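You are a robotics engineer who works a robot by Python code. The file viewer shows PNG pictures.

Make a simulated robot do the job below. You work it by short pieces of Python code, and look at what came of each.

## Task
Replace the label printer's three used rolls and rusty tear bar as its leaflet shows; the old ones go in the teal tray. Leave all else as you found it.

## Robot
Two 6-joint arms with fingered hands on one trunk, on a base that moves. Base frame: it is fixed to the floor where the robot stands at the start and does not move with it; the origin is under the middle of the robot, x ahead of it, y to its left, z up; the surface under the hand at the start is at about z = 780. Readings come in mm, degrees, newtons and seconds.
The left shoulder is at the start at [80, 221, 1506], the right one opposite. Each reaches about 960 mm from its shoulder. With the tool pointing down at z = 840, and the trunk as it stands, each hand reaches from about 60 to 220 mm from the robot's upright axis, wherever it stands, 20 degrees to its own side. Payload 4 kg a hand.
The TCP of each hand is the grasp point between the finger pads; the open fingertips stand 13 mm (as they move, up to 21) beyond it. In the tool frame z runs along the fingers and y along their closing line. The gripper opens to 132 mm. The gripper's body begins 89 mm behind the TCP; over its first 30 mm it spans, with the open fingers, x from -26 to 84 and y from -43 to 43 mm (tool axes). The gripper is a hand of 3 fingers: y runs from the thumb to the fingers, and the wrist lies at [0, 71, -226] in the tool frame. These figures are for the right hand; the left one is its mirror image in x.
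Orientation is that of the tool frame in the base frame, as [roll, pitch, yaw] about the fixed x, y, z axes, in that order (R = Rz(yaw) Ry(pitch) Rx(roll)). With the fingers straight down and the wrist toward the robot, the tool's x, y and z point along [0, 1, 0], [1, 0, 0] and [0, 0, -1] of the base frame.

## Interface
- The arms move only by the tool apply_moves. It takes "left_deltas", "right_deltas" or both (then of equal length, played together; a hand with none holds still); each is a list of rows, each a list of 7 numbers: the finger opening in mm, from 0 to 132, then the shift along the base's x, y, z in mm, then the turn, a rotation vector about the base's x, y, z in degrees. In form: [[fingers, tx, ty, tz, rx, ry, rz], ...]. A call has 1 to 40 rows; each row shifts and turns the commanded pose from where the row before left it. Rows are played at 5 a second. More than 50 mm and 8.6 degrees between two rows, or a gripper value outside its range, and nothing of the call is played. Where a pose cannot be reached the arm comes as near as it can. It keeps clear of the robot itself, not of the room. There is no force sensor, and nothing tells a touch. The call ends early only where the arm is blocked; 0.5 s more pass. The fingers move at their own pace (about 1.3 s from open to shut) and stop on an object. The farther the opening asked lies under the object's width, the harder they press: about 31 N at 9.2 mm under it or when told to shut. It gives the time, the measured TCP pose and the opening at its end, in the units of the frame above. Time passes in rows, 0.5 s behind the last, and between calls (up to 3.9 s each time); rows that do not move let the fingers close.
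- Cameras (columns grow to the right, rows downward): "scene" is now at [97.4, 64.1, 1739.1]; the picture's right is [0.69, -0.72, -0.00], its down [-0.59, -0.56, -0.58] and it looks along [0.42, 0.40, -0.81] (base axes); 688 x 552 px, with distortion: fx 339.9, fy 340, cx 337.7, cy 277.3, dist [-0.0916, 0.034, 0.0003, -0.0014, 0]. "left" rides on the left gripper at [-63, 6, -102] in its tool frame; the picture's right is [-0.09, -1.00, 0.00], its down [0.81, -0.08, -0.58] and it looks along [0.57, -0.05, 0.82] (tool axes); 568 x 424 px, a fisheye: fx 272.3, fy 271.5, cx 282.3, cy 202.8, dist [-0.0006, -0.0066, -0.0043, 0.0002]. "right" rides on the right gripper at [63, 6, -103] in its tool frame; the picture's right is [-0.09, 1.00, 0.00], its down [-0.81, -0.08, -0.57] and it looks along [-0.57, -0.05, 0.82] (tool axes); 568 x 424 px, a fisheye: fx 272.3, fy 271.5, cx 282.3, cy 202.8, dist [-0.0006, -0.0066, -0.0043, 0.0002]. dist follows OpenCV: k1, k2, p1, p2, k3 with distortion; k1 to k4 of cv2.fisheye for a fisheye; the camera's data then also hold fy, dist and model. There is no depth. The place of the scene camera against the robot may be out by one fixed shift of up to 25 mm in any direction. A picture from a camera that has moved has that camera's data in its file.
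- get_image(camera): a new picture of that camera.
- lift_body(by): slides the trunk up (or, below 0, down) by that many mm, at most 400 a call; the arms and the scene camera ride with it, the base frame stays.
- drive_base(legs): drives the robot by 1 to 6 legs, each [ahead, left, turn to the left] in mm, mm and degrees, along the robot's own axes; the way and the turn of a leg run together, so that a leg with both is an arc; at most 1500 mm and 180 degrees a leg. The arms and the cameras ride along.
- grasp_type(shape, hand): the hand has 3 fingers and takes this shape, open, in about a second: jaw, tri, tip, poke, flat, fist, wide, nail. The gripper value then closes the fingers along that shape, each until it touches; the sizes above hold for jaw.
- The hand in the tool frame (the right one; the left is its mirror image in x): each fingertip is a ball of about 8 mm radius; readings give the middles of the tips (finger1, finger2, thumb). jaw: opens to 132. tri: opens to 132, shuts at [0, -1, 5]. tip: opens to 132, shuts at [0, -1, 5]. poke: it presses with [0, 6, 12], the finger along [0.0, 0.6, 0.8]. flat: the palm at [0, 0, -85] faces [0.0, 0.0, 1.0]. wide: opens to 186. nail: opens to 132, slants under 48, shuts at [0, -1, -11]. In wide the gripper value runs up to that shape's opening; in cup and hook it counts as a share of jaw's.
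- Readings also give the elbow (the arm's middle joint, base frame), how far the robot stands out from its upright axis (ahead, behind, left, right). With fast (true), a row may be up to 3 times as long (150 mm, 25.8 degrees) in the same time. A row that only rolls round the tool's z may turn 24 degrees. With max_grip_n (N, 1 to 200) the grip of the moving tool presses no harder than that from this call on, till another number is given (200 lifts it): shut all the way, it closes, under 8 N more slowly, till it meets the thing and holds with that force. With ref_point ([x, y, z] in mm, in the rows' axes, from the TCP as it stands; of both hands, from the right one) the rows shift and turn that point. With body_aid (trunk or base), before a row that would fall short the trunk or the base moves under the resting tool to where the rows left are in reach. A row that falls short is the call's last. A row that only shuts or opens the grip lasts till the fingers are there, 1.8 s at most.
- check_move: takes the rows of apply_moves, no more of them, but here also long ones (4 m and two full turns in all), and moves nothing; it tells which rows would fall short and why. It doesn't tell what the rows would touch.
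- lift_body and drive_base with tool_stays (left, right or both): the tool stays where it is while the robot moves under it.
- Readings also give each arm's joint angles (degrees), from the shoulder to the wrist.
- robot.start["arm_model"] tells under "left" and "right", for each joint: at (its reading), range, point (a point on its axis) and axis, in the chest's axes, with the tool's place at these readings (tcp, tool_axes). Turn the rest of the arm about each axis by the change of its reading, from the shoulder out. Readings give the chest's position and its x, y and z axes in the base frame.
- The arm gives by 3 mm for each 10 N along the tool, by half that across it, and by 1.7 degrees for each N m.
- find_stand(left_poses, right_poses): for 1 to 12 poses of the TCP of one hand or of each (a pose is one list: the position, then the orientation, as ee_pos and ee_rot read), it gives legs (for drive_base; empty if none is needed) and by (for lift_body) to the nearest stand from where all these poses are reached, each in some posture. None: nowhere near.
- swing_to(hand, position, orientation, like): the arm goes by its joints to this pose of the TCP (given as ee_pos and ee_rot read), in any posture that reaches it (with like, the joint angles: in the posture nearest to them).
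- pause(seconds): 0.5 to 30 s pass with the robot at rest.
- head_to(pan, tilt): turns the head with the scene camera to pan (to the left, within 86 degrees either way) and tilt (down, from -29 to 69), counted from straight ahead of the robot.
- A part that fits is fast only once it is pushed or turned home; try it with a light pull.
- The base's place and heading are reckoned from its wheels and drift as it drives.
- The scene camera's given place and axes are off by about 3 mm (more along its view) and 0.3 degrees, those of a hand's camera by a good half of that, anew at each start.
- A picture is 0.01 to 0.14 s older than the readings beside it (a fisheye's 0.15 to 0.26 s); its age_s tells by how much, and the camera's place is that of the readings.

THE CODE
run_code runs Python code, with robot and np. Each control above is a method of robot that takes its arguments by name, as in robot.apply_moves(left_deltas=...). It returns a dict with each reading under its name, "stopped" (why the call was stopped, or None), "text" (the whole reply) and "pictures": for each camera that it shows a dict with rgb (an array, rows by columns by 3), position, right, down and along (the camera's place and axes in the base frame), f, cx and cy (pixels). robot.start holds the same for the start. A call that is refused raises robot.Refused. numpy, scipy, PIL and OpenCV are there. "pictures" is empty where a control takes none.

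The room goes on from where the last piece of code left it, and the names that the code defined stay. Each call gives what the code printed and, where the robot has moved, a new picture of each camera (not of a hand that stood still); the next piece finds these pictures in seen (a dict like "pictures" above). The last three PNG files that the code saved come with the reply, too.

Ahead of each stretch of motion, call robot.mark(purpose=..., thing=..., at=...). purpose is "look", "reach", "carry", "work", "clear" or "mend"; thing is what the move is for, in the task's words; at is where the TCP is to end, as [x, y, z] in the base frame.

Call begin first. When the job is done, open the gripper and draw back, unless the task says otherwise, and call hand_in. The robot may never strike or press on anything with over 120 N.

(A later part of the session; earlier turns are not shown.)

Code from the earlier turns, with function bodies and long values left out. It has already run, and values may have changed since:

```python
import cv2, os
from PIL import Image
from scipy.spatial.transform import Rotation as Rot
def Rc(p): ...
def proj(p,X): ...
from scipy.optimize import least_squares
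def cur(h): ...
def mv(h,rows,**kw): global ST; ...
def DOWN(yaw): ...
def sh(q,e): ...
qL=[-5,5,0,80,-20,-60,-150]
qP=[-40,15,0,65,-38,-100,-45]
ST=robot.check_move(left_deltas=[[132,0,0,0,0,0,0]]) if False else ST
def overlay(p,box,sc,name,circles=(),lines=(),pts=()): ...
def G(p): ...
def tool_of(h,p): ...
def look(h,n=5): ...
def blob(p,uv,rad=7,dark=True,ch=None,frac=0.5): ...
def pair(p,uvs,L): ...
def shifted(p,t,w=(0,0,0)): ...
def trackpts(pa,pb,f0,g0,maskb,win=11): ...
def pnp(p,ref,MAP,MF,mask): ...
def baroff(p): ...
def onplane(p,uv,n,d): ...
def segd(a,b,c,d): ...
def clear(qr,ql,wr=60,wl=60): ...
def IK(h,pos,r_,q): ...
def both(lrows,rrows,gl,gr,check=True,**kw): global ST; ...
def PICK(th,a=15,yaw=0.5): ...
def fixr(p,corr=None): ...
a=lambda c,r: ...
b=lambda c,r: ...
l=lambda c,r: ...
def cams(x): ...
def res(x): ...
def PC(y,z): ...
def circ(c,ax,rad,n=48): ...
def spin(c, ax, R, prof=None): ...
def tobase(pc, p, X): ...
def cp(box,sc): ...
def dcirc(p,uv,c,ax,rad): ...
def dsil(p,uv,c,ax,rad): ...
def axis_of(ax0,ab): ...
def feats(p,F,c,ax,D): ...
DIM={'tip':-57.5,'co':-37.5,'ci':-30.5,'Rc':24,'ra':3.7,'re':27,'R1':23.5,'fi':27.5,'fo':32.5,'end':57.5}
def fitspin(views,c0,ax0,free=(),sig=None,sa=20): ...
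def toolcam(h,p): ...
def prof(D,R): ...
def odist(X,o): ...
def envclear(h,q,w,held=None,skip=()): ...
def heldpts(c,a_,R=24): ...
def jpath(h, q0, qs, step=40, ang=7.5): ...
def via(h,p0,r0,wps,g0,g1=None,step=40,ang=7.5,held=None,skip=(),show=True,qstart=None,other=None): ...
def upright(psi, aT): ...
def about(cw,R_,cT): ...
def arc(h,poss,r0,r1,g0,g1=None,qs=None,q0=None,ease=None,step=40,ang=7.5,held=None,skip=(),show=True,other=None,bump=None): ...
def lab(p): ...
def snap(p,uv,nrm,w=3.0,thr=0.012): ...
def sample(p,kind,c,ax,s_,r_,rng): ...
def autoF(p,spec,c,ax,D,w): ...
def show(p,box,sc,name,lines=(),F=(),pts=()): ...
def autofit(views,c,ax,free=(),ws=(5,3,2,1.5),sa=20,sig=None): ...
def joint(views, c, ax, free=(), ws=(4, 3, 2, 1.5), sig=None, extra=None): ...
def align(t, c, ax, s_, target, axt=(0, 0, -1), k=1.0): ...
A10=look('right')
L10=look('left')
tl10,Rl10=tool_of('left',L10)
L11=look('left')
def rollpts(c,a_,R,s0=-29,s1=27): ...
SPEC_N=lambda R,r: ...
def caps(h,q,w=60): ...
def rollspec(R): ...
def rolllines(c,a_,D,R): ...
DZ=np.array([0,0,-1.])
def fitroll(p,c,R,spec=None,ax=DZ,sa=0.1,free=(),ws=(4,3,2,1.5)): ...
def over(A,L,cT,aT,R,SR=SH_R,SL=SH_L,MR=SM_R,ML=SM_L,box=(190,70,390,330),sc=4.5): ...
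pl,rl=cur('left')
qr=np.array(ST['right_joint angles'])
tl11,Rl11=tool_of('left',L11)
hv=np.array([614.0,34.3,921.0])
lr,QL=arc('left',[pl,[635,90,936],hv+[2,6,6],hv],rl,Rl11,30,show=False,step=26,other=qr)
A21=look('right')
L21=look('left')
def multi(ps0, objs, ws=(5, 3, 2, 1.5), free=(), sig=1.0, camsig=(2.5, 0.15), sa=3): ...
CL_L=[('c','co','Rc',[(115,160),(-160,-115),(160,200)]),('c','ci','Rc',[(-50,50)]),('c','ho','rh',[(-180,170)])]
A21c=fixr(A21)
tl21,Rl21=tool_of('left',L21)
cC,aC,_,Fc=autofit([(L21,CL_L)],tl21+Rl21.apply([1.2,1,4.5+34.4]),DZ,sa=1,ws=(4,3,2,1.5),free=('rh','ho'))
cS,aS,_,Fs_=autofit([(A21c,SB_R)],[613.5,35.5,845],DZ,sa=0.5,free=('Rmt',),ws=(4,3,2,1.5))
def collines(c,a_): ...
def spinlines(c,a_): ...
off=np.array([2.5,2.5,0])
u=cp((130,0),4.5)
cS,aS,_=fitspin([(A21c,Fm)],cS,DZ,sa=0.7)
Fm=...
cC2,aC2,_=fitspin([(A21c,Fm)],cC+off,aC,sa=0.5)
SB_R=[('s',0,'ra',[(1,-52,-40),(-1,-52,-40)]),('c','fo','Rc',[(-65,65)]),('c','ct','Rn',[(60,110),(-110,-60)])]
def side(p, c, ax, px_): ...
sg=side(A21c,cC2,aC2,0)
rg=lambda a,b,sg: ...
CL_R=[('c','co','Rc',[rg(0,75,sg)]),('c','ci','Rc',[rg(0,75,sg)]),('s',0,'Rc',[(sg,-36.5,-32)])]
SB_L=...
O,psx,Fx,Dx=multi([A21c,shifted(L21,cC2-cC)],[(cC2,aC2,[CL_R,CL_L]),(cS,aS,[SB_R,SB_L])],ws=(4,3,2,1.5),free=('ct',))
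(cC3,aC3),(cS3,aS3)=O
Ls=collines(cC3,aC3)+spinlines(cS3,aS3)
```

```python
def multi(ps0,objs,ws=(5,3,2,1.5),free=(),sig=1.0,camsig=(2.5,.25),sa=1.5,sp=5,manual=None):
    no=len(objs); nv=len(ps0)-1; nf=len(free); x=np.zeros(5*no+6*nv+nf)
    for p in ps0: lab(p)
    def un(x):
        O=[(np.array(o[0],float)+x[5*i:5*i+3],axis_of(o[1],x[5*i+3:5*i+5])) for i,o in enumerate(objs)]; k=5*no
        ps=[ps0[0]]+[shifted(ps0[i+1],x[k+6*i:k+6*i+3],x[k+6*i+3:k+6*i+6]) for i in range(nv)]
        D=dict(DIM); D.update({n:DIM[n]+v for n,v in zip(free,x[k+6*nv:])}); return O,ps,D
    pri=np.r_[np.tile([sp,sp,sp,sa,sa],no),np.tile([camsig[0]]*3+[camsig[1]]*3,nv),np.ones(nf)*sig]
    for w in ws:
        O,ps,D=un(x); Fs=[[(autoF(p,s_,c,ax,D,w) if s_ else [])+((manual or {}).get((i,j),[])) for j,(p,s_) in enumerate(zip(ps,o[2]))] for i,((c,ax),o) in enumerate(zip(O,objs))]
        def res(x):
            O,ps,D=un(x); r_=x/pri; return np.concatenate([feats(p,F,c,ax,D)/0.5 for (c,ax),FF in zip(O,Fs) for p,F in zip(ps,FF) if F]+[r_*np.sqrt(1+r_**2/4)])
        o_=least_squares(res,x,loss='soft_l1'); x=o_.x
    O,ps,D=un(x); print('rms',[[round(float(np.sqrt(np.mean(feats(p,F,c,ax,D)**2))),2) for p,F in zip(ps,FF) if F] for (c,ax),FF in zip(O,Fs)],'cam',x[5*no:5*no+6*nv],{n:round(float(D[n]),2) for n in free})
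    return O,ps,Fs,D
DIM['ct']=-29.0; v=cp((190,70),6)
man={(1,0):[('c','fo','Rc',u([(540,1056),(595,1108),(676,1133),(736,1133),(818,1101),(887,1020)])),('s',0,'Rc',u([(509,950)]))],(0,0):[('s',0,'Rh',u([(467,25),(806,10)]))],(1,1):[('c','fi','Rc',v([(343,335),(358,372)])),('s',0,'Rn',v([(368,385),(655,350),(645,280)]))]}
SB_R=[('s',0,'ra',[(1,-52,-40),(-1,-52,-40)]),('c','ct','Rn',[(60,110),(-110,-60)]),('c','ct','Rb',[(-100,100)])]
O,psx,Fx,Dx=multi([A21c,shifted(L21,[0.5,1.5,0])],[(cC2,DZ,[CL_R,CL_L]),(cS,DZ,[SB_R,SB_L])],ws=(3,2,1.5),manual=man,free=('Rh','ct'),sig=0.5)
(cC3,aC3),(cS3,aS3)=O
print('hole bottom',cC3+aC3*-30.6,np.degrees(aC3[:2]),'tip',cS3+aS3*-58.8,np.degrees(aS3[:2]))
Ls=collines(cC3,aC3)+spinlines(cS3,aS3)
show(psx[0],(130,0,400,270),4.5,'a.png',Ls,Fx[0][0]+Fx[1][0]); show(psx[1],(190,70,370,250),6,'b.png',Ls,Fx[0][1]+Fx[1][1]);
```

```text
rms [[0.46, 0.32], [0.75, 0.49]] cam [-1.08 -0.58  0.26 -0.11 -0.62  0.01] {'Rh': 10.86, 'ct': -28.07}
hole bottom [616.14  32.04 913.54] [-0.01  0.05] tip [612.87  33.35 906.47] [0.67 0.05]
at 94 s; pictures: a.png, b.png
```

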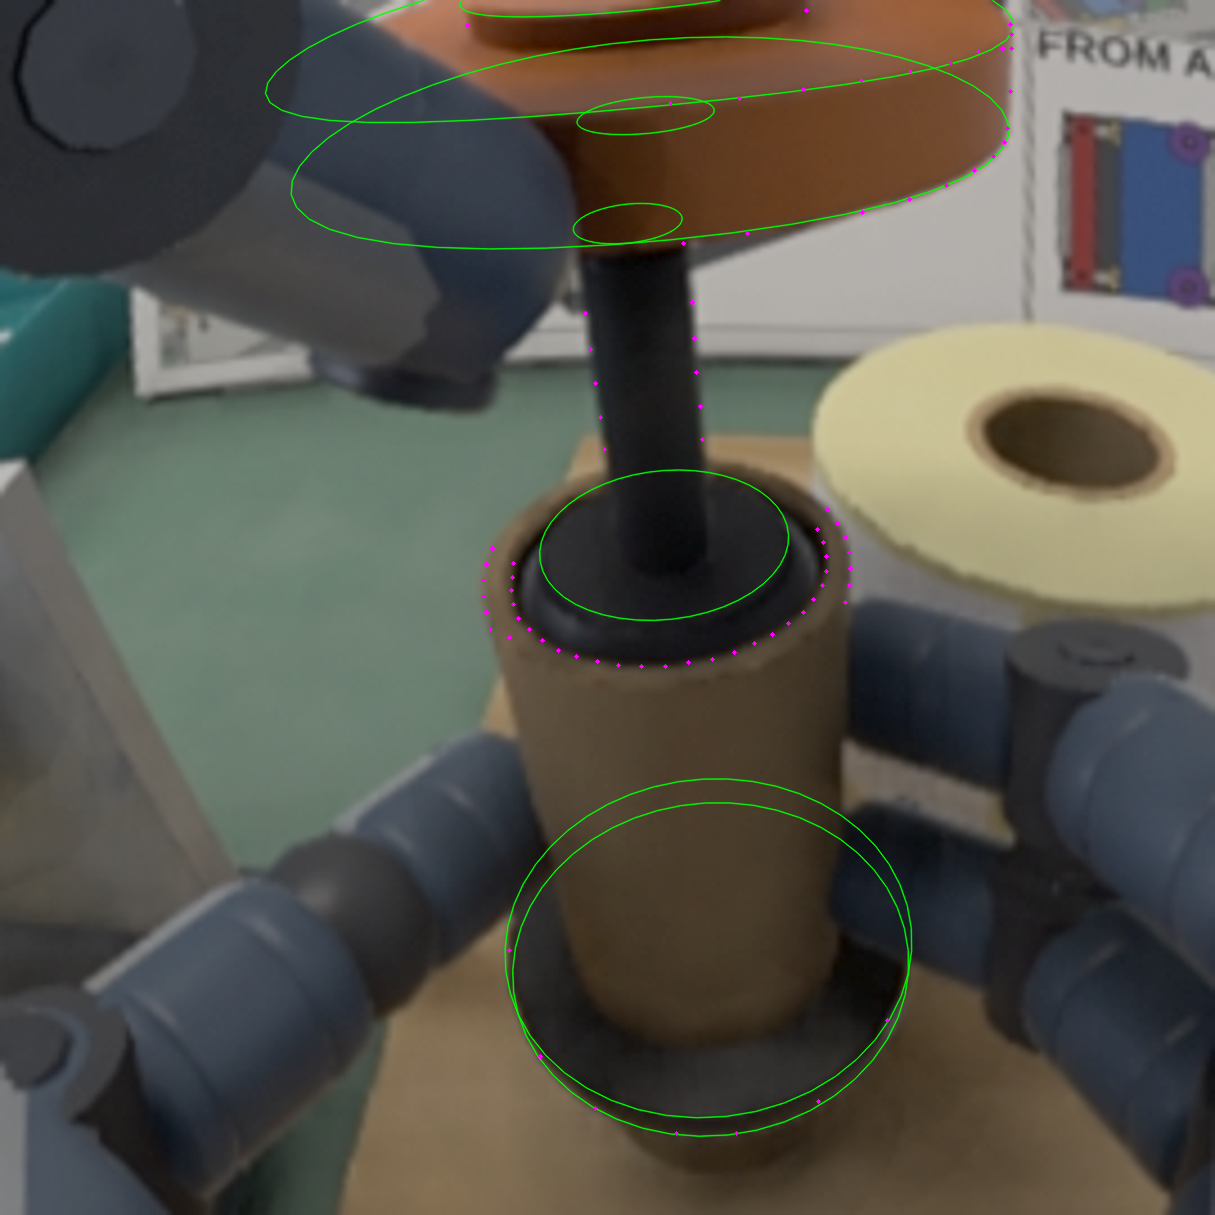

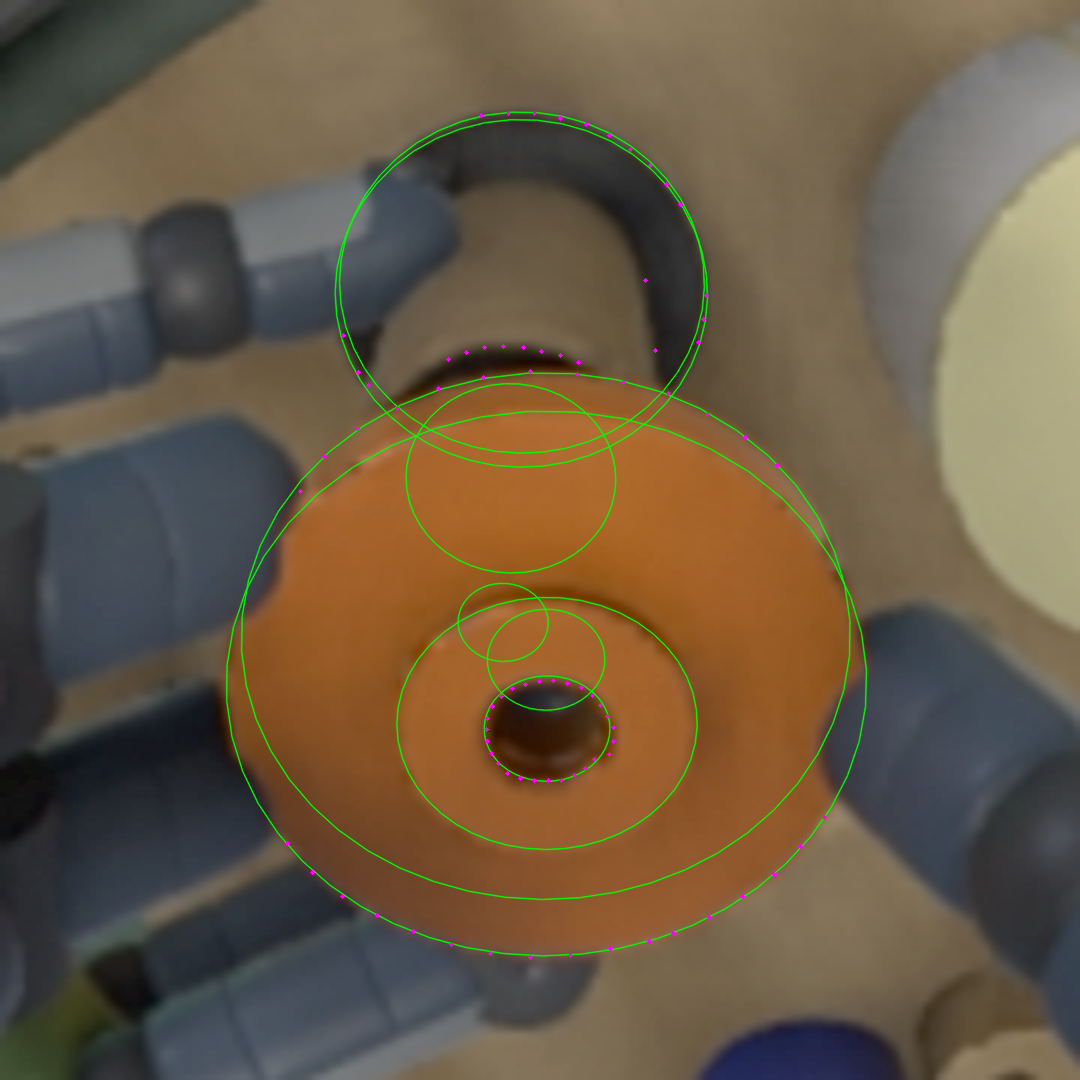

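```python
d=np.array([-3.1,1.3,-5.0])
robot.mark(purpose='carry',thing='orange collar',at=list(map(float,tl21+d)))
mv('left',[[30,d[0],d[1],-2.5,0,0,0],[30,0,0,-2.5,0,0,0],[30,0,0,0,0,0,0]])
A22=look('right'); L22=look('left'); A22c=fixr(A22); dA=A22c['position']-A21c['position']
Lx=shifted(L22,(psx[1]['position']+d+dA)-L22['position'],(Rot.from_matrix(Rc(psx[1]))*Rot.from_matrix(Rc(L21)).inv()).as_rotvec(degrees=True))
SB_R2=[('s',0,'ra',[(1,-47,-38),(-1,-47,-38)])]+SB_R[1:]
SB_L2=SB_L[:2]+[('c','fi','Rc',[rg(-100,-88,1)]),('s',0,'Rn',[(1,-22,10),(-1,-26,-20)])]
O,psy,Fx,Dx=multi([A22c,Lx],[(cC3+d+dA,aC3,[CL_R+[('s',0,'Rh',[(1,-40,-39),(-1,-40,-39)])],CL_L]),(cS3+dA,aS3,[SB_R2,SB_L2])],ws=(4,3,2,1.5),manual={(1,0):man[(1,0)]},free=('Rh','ct'),sig=0.5,camsig=(1.5,.1))
(cC4,aC4),(cS4,aS4)=O
print('hole bottom',cC4+aC4*-30.6,np.degrees(aC4[:2]),'tip',cS4+aS4*-58.8,np.degrees(aS4[:2]))
Ls=collines(cC4,aC4)+spinlines(cS4,aS4)
show(psy[0],(130,0,400,270),4,'a.png',Ls,Fx[0][0]+Fx[1][0]); show(psy[1],(190,70,370,250),5,'b.png',Ls,Fx[0][1]+Fx[1][1]);
```

```text
left t 94.6 [612.4, 34.9, 915.3] [-180.0, -0.3, -125.6] w 40.9 q [-49.9, 28.1, 0.0, 59.8, -12.0, -49.1, -160.7]
rms [[0.46, 0.36], [0.71, 0.43]] cam [-1.12  1.27  1.31  0.05 -0.02 -0.01] {'Rh': 10.89, 'ct': -28.5}
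hole bottom [611.76  34.52 909.41] [-0.45 -0.09] tip [612.35  33.06 906.22] [1.15 0.26]
at 95 s; pictures: scene, left, a.png, b.png
```

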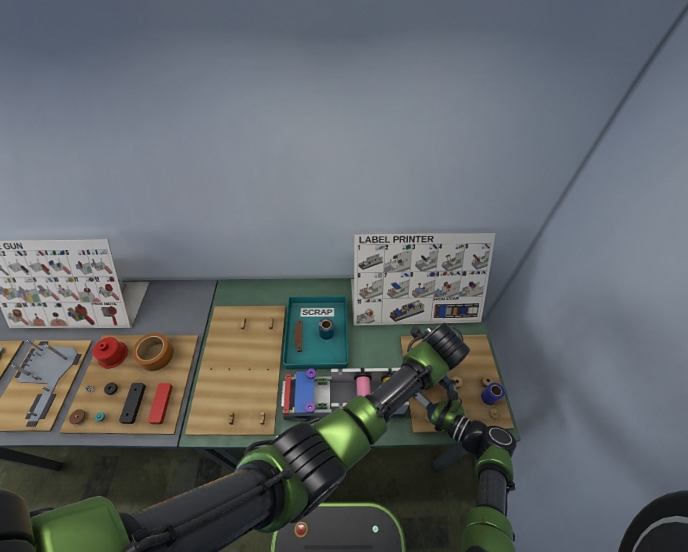

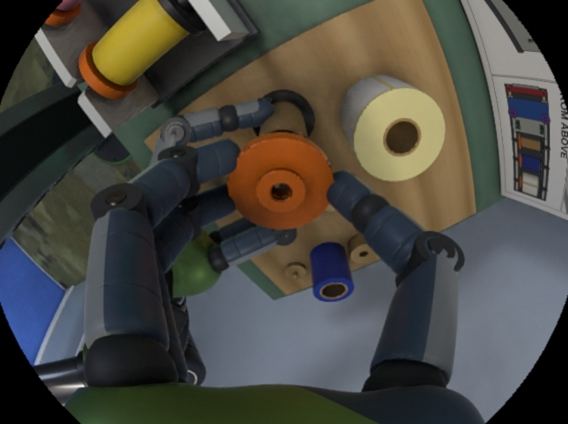

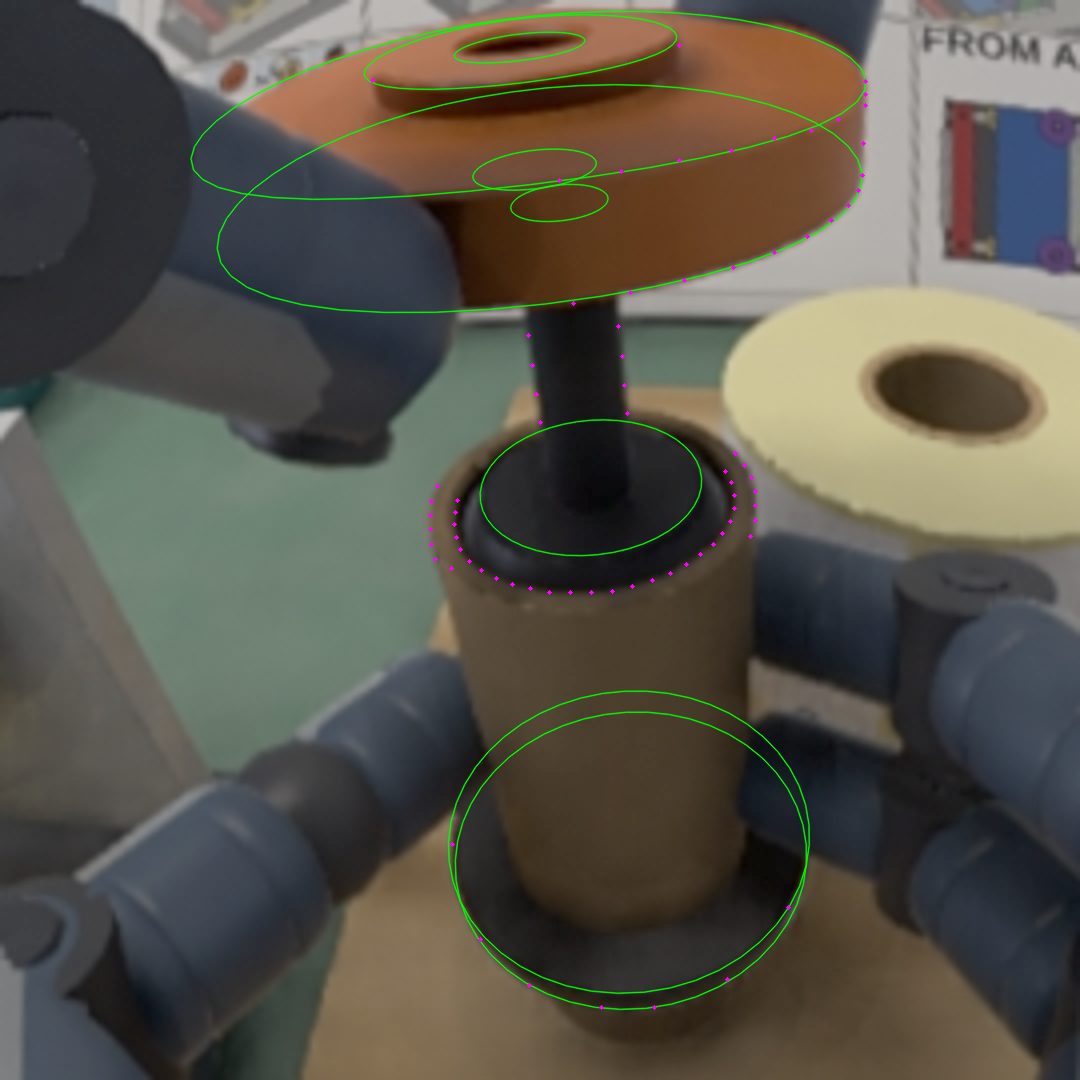

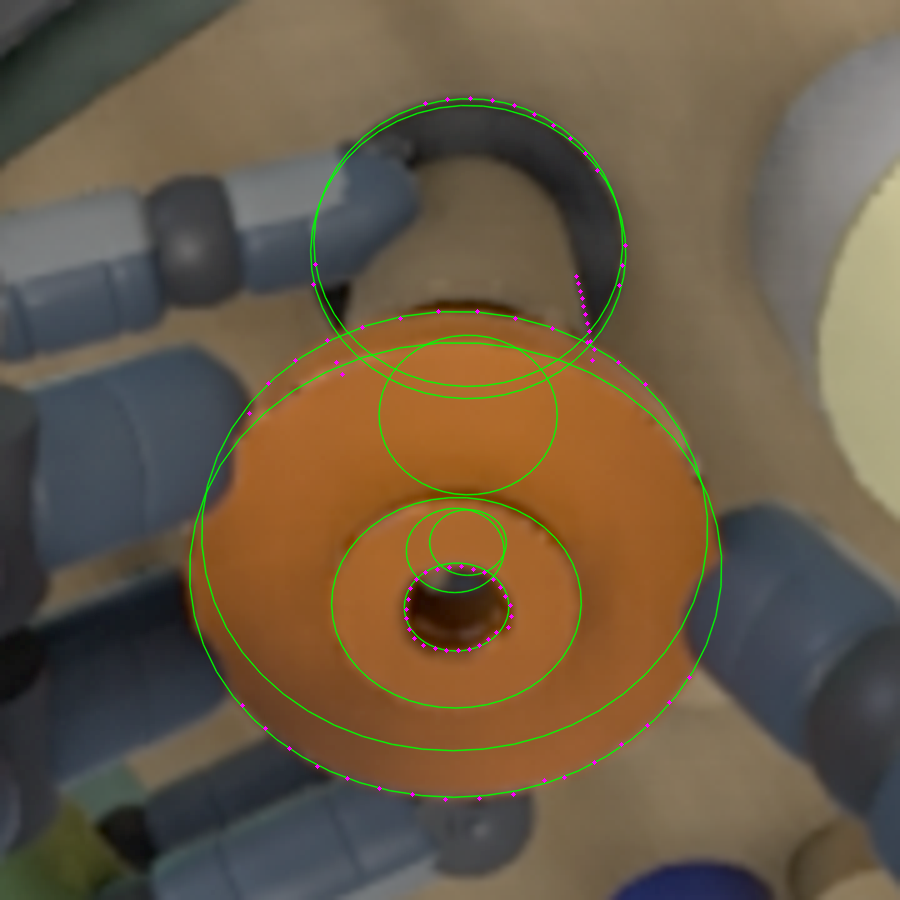

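```python
robot.mark(purpose='work',thing='orange collar',at=[613,34,903])
mv('left',[[30,0.6,-1.2,-0.8,0,0,0],[30,0,0,-1,0,0,0],[30,0,0,-1.5,0,0,0],[30,0,0,-2,0,0,0],[30,0,0,-2.7,0,0,0],[30,0,0,-4,0,0,0],[30,0,0,0,0,0,0]])
A23=look('right'); L23=look('left'); print(ST['left_fingertips'],ST['right_ee_pos'])
overlay(A23,(130,0,400,270),4,'a.png'); overlay(L23,(190,70,370,250),5,'b.png');
```

```text
left t 96.1 [612.3, 33.9, 905.1] [-180.0, -0.3, -125.6] w 40.8 q [-50.0, 28.7, 0.0, 56.9, -12.5, -46.9, -159.9]
[[-12.4, 26.2, 4.0], [12.2, 27.1, 5.3], [-0.2, -29.4, 3.8]] [609.1, 33.3, 847.2]
at 96 s; pictures: scene, left, a.png, b.png
```

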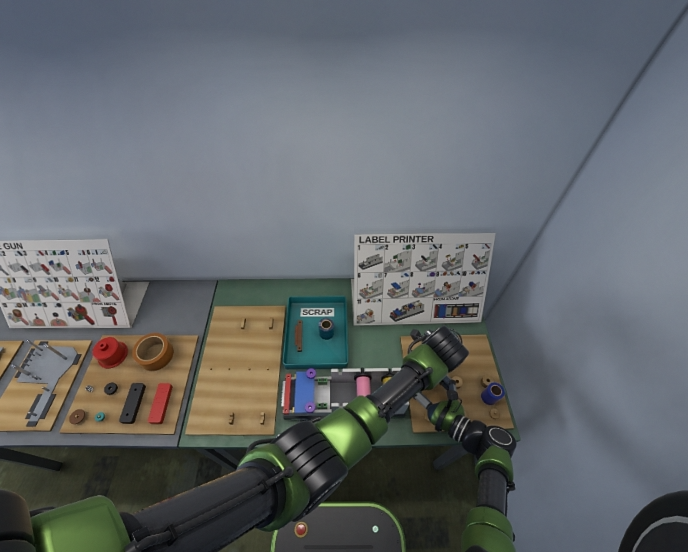

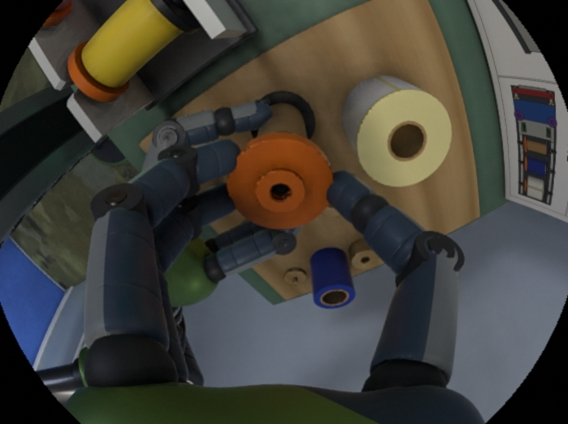

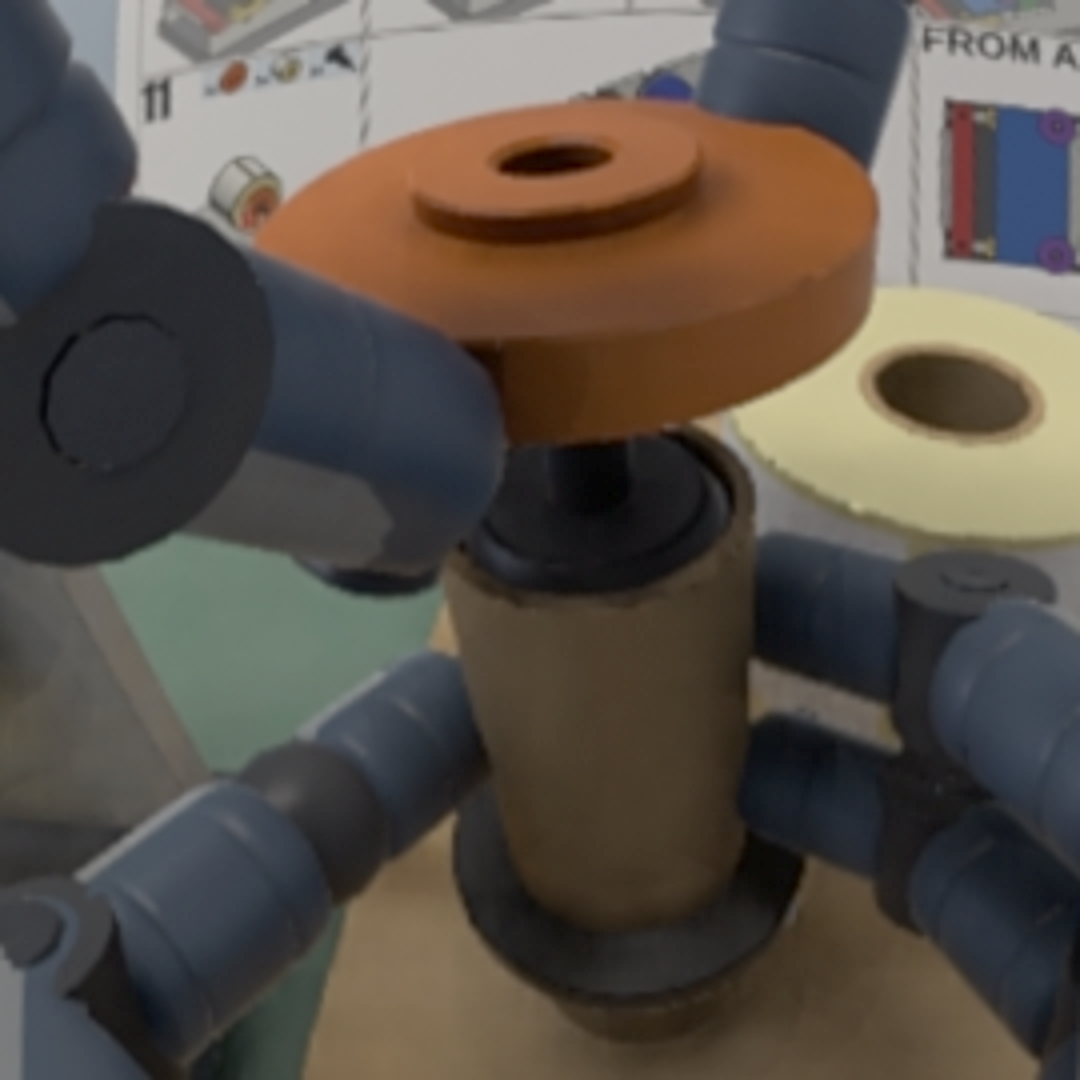

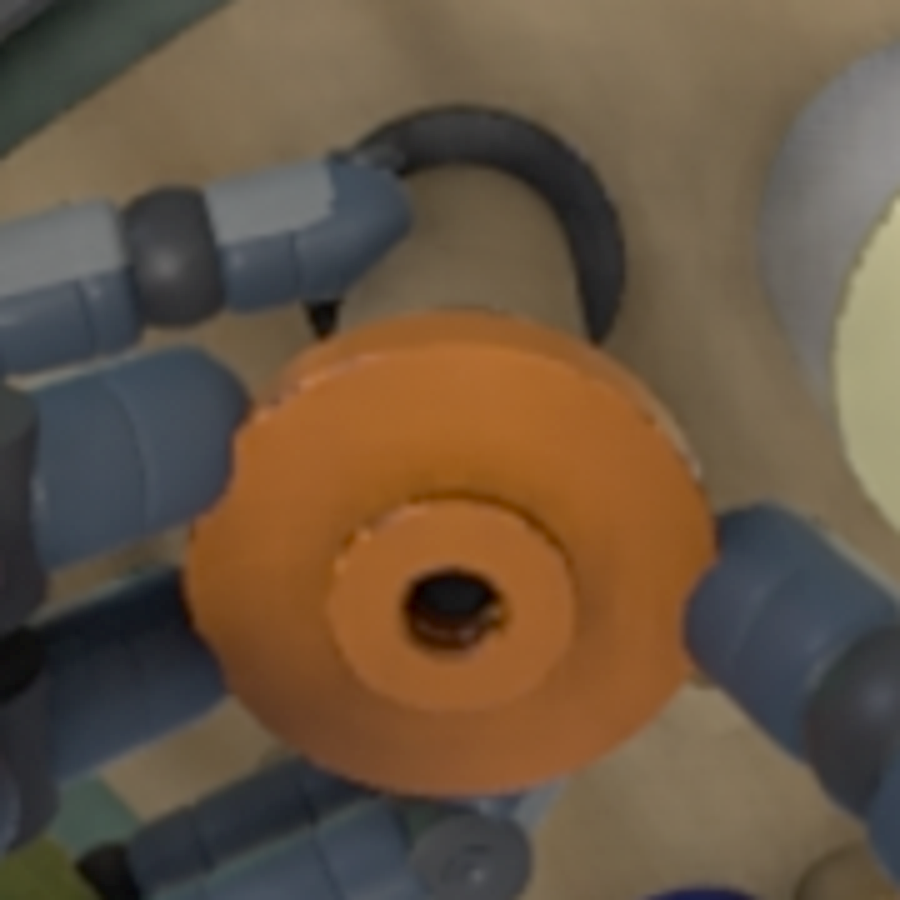

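```python
robot.mark(purpose='work',thing='orange collar',at=[613,34,884])
mv('left',[[30,0,0,z_,0,0,0] for z_ in (-4,-6,-5,-3,-2,-1.5,-1.5,0)])
A24=look('right'); L24=look('left'); print(ST['left_fingertips'],ST['right_ee_pos'])
def tipgap(L):
    tl,Rl=tool_of('left',L)
    c,a_,D,F=autofit([(L,CL_L[:2]+[('c','tip','ra',[(100,260)]),('s',0,'ra',[(1,-55,-50),(-1,-55,-50)])])],tl+Rl.apply([1.2,1,4.4+34.4]),DZ,sa=0.5,free=('tip',),sig=[5],ws=(5,3,2,1.5)); return c,a_,D,F[0]
for L in (L10,L24): c,a_,D,F=tipgap(L)
i1=overlay(L10,(215,120,345,250),5,None);i2=show(L24,(215,120,345,250),5,None,F=F);Image.fromarray(np.hstack([i1,i2])).save('b.png')
i1=overlay(A10,(170,20,370,270),3.5,None);i2=overlay(A24,(170,20,370,270),3.5,None);Image.fromarray(np.hstack([i1,i2])).save('a.png')
```

```text
left t 97.8 [613.3, 33.2, 884.8] [-179.8, -0.3, -125.7] w 40.8 q [-50.0, 29.7, 0.0, 51.6, -13.4, -42.6, -158.6]
[[-12.4, 26.2, 4.0], [12.3, 27.0, 4.3], [-0.2, -29.4, 3.8]] [609.0, 33.4, 847.2]
rms px 0.2550924089003212 sd [0.38 0.57 0.43 0.4  0.72] {'tip': np.float64(-58.98)}
rms px 0.22820500539016841 sd [0.3  0.48 0.37 0.32 0.57] {'tip': np.float64(-58.75)}
at 98 s; pictures: scene, left, b.png, a.png
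```

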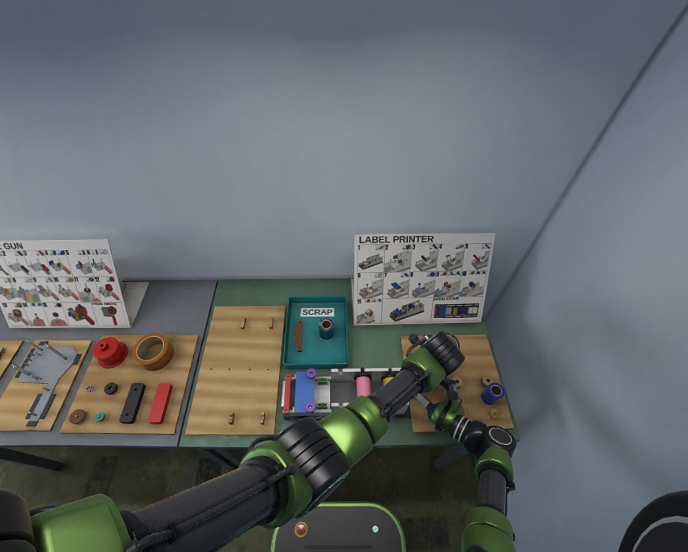

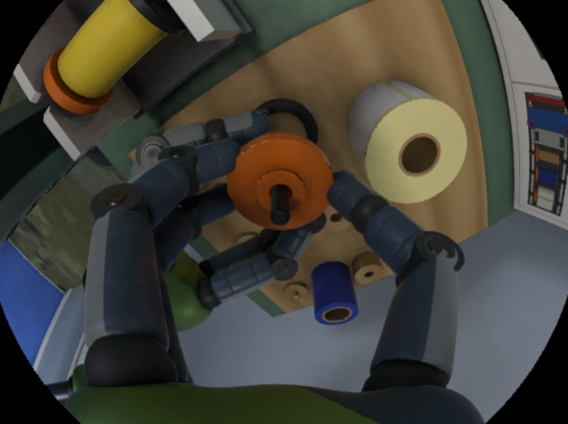

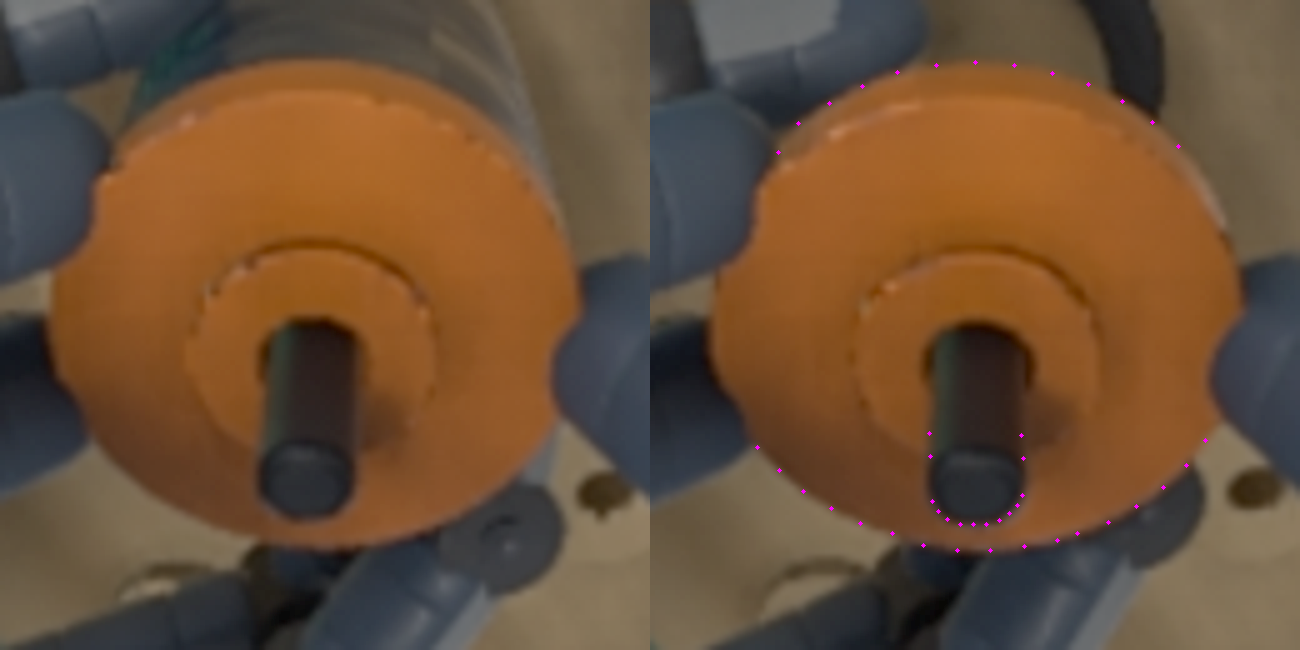

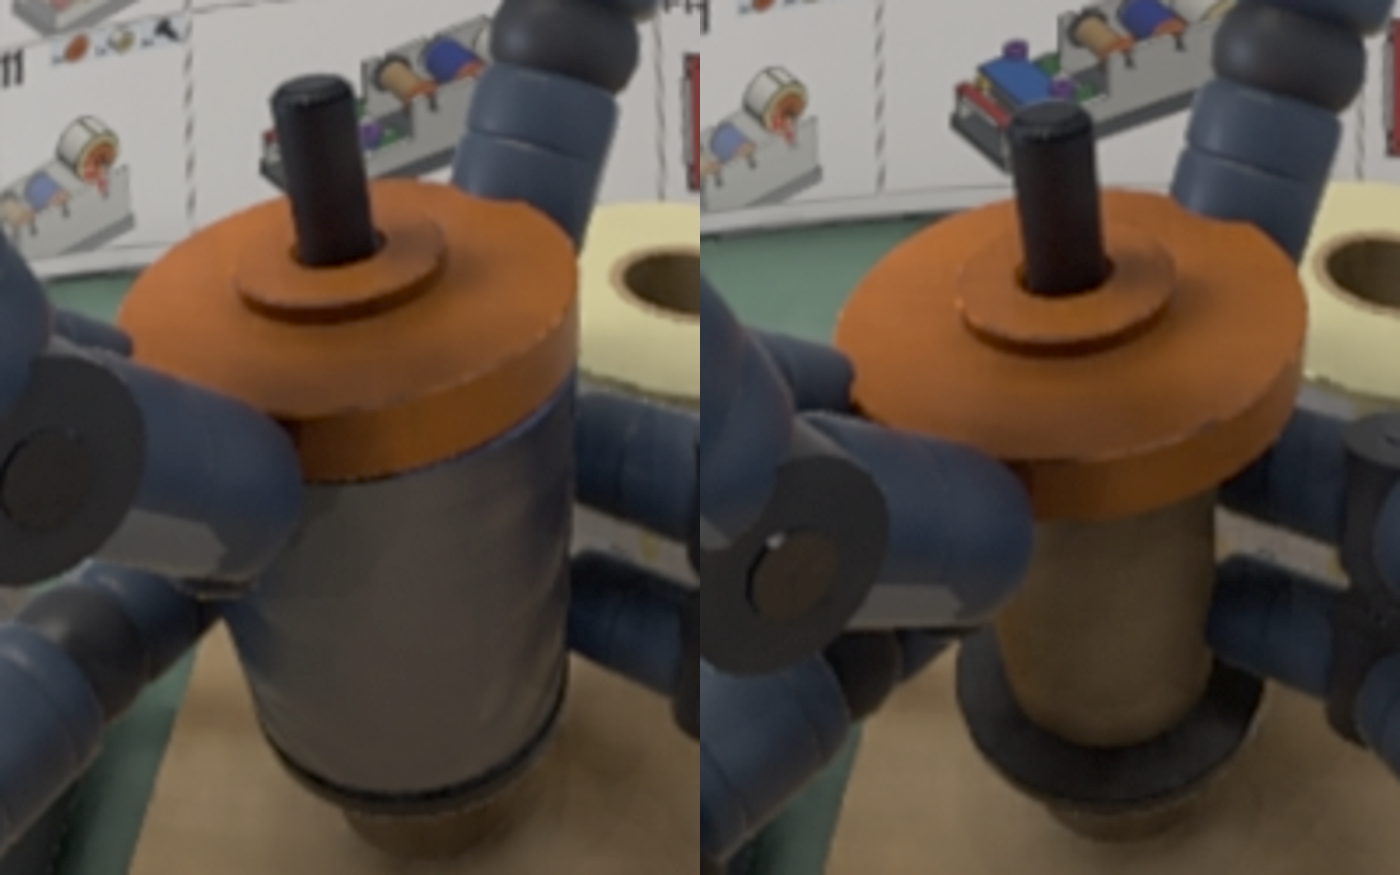

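```python
robot.mark(purpose='work',thing='orange collar',at=[613,34,884])
mv('left',[[30,0,0,-1,0,0,0],[30,0,0,-1,0,0,0],[30,0,0,0,0,0,0]]); L25=look('left',3); tipgap(L25)
mv('left',[[30,0,0,2.5,0,0,0],[30,0,0,2,0,0,0],[30,0,0,1.5,0,0,0],[30,0,0,0,0,0,0]])
A26=look('right'); L26=look('left'); tipgap(L26)
for L in (L24,L25,L26): print(blob(L,(420,154),12),blob(L,(367,271),6))
i1=overlay(A24,(170,20,370,270),3.5,None);i2=overlay(A26,(170,20,370,270),3.5,None);Image.fromarray(np.hstack([i1,i2])).save('a.png')
print(cv2.phaseCorrelate(G(A24)[50:114,240:304].copy(),G(A26)[50:114,240:304].copy()))
```

```text
left t 98.5 [614.3, 32.0, 883.3] [-179.8, -0.3, -125.7] w 40.8 q [-49.9, 30.1, 0.0, 50.9, -13.4, -42.3, -158.6]
rms px 0.27100990938656616 sd [0.27 0.43 0.35 0.28 0.52] {'tip': np.float64(-58.85)}
left t 99.4 [613.4, 33.7, 885.6] [-179.9, -0.4, -125.7] w 40.8 q [-49.9, 29.8, 0.0, 51.8, -13.3, -42.9, -158.8]
rms px 0.2532283625783817 sd [0.31 0.46 0.37 0.32 0.55] {'tip': np.float64(-58.77)}
[415.16 162.04] [368.53 273.96]
[420.13 155.69] [368.29 274.38]
[420.84 156.51] [368.61 274.18]
((-0.21542570153750518, 0.1439393233826216), 1.068844203138724)
at 99 s; pictures: scene, a.png
```

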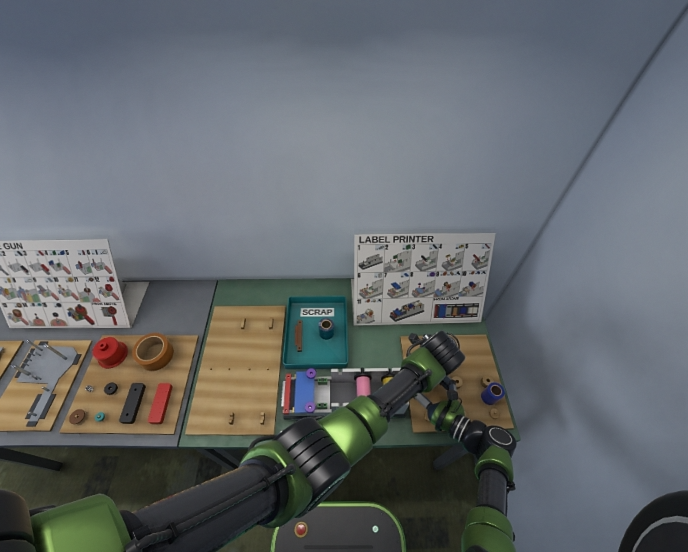

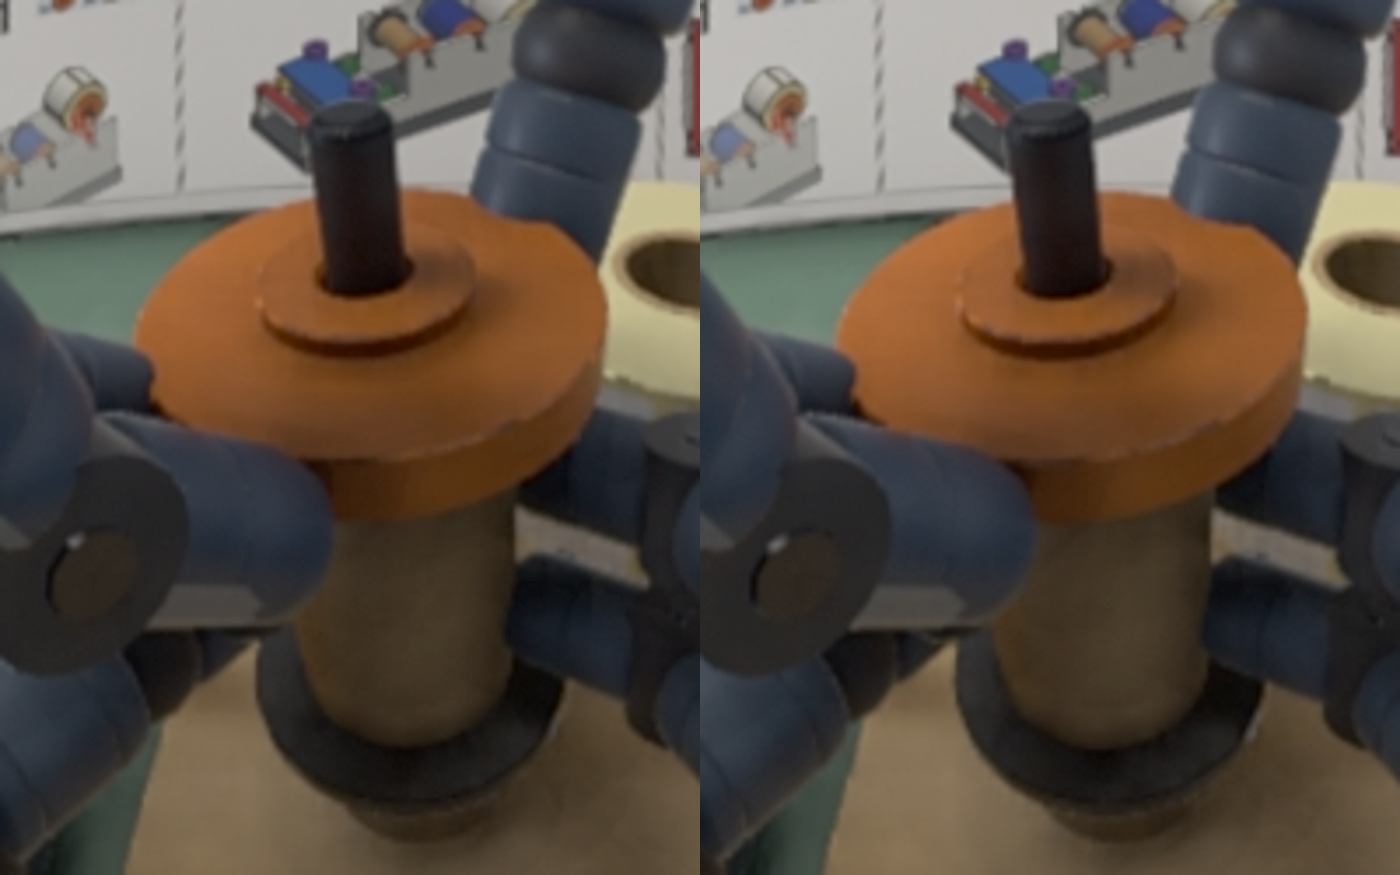

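```python
pl,rl=cur('left'); qr=np.array(ST['right_joint angles'])
PARK=(np.array([582,505,945.]),DOWN(-80))
print([clear(IK('right',[575,275,z_],PICK(0,19),qP)[0],IK('left',*PARK,qL)[0],30,64)[0] for z_ in (870,925)],sh(*IK('left',*PARK,qL)))
r1_=[[45,0,0,-1.2,0,0,0],[62,0,0,0,0,0,0],[62,0,0,0,0,0,0],[64,0,0,14,0,0,0],[64,0,0,24,0,0,0]]
r2_,QL=arc('left',[pl+[0,0,37],[610,70,948],[592,300,955],PARK[0]],rl,PARK[1],64,64,show=False,step=42,other=qr)
robot.mark(purpose='clear',thing='orange collar',at=list(PARK[0]))
mv('left',r1_+r2_)
A27=look('right')
robot.mark(purpose='carry',thing='new cardboard core on its spindle',at=[609,33,857])
mv('right',[[12,0,0,z_,0,0,0] for z_ in (3,3.5,4,0)])
A28=look('right')
i1=overlay(A27,(190,30,380,300),4,None);i2=overlay(A28,(190,30,380,300),4,None);Image.fromarray(np.hstack([i1,i2])).save('a.png')
```

```text
[(48, 'wrist', 'wrist'), (27, 'wrist', 'wrist')] [-1, -10, 0, 113, -8, -64, -168]
left 12 rows; ik err 0.0 env (36, 'tha', 'spindle') arms (44, 'cam', 'f2a') j6 67 j7 168
left t 104.7 [580.9, 505.4, 945.7] [180.0, 0.2, -80.0] w 63.5 q [-1.3, -10.7, 0.0, 113.9, -8.2, -64.2, -167.7]
right t 106.5 [609.3, 32.9, 856.6] [177.3, -70.9, 12.6] w 27.7 q [31.9, -10.8, 0.0, 72.0, 79.6, -77.2, -14.8]
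at 106 s; pictures: scene, right, left, a.png
```

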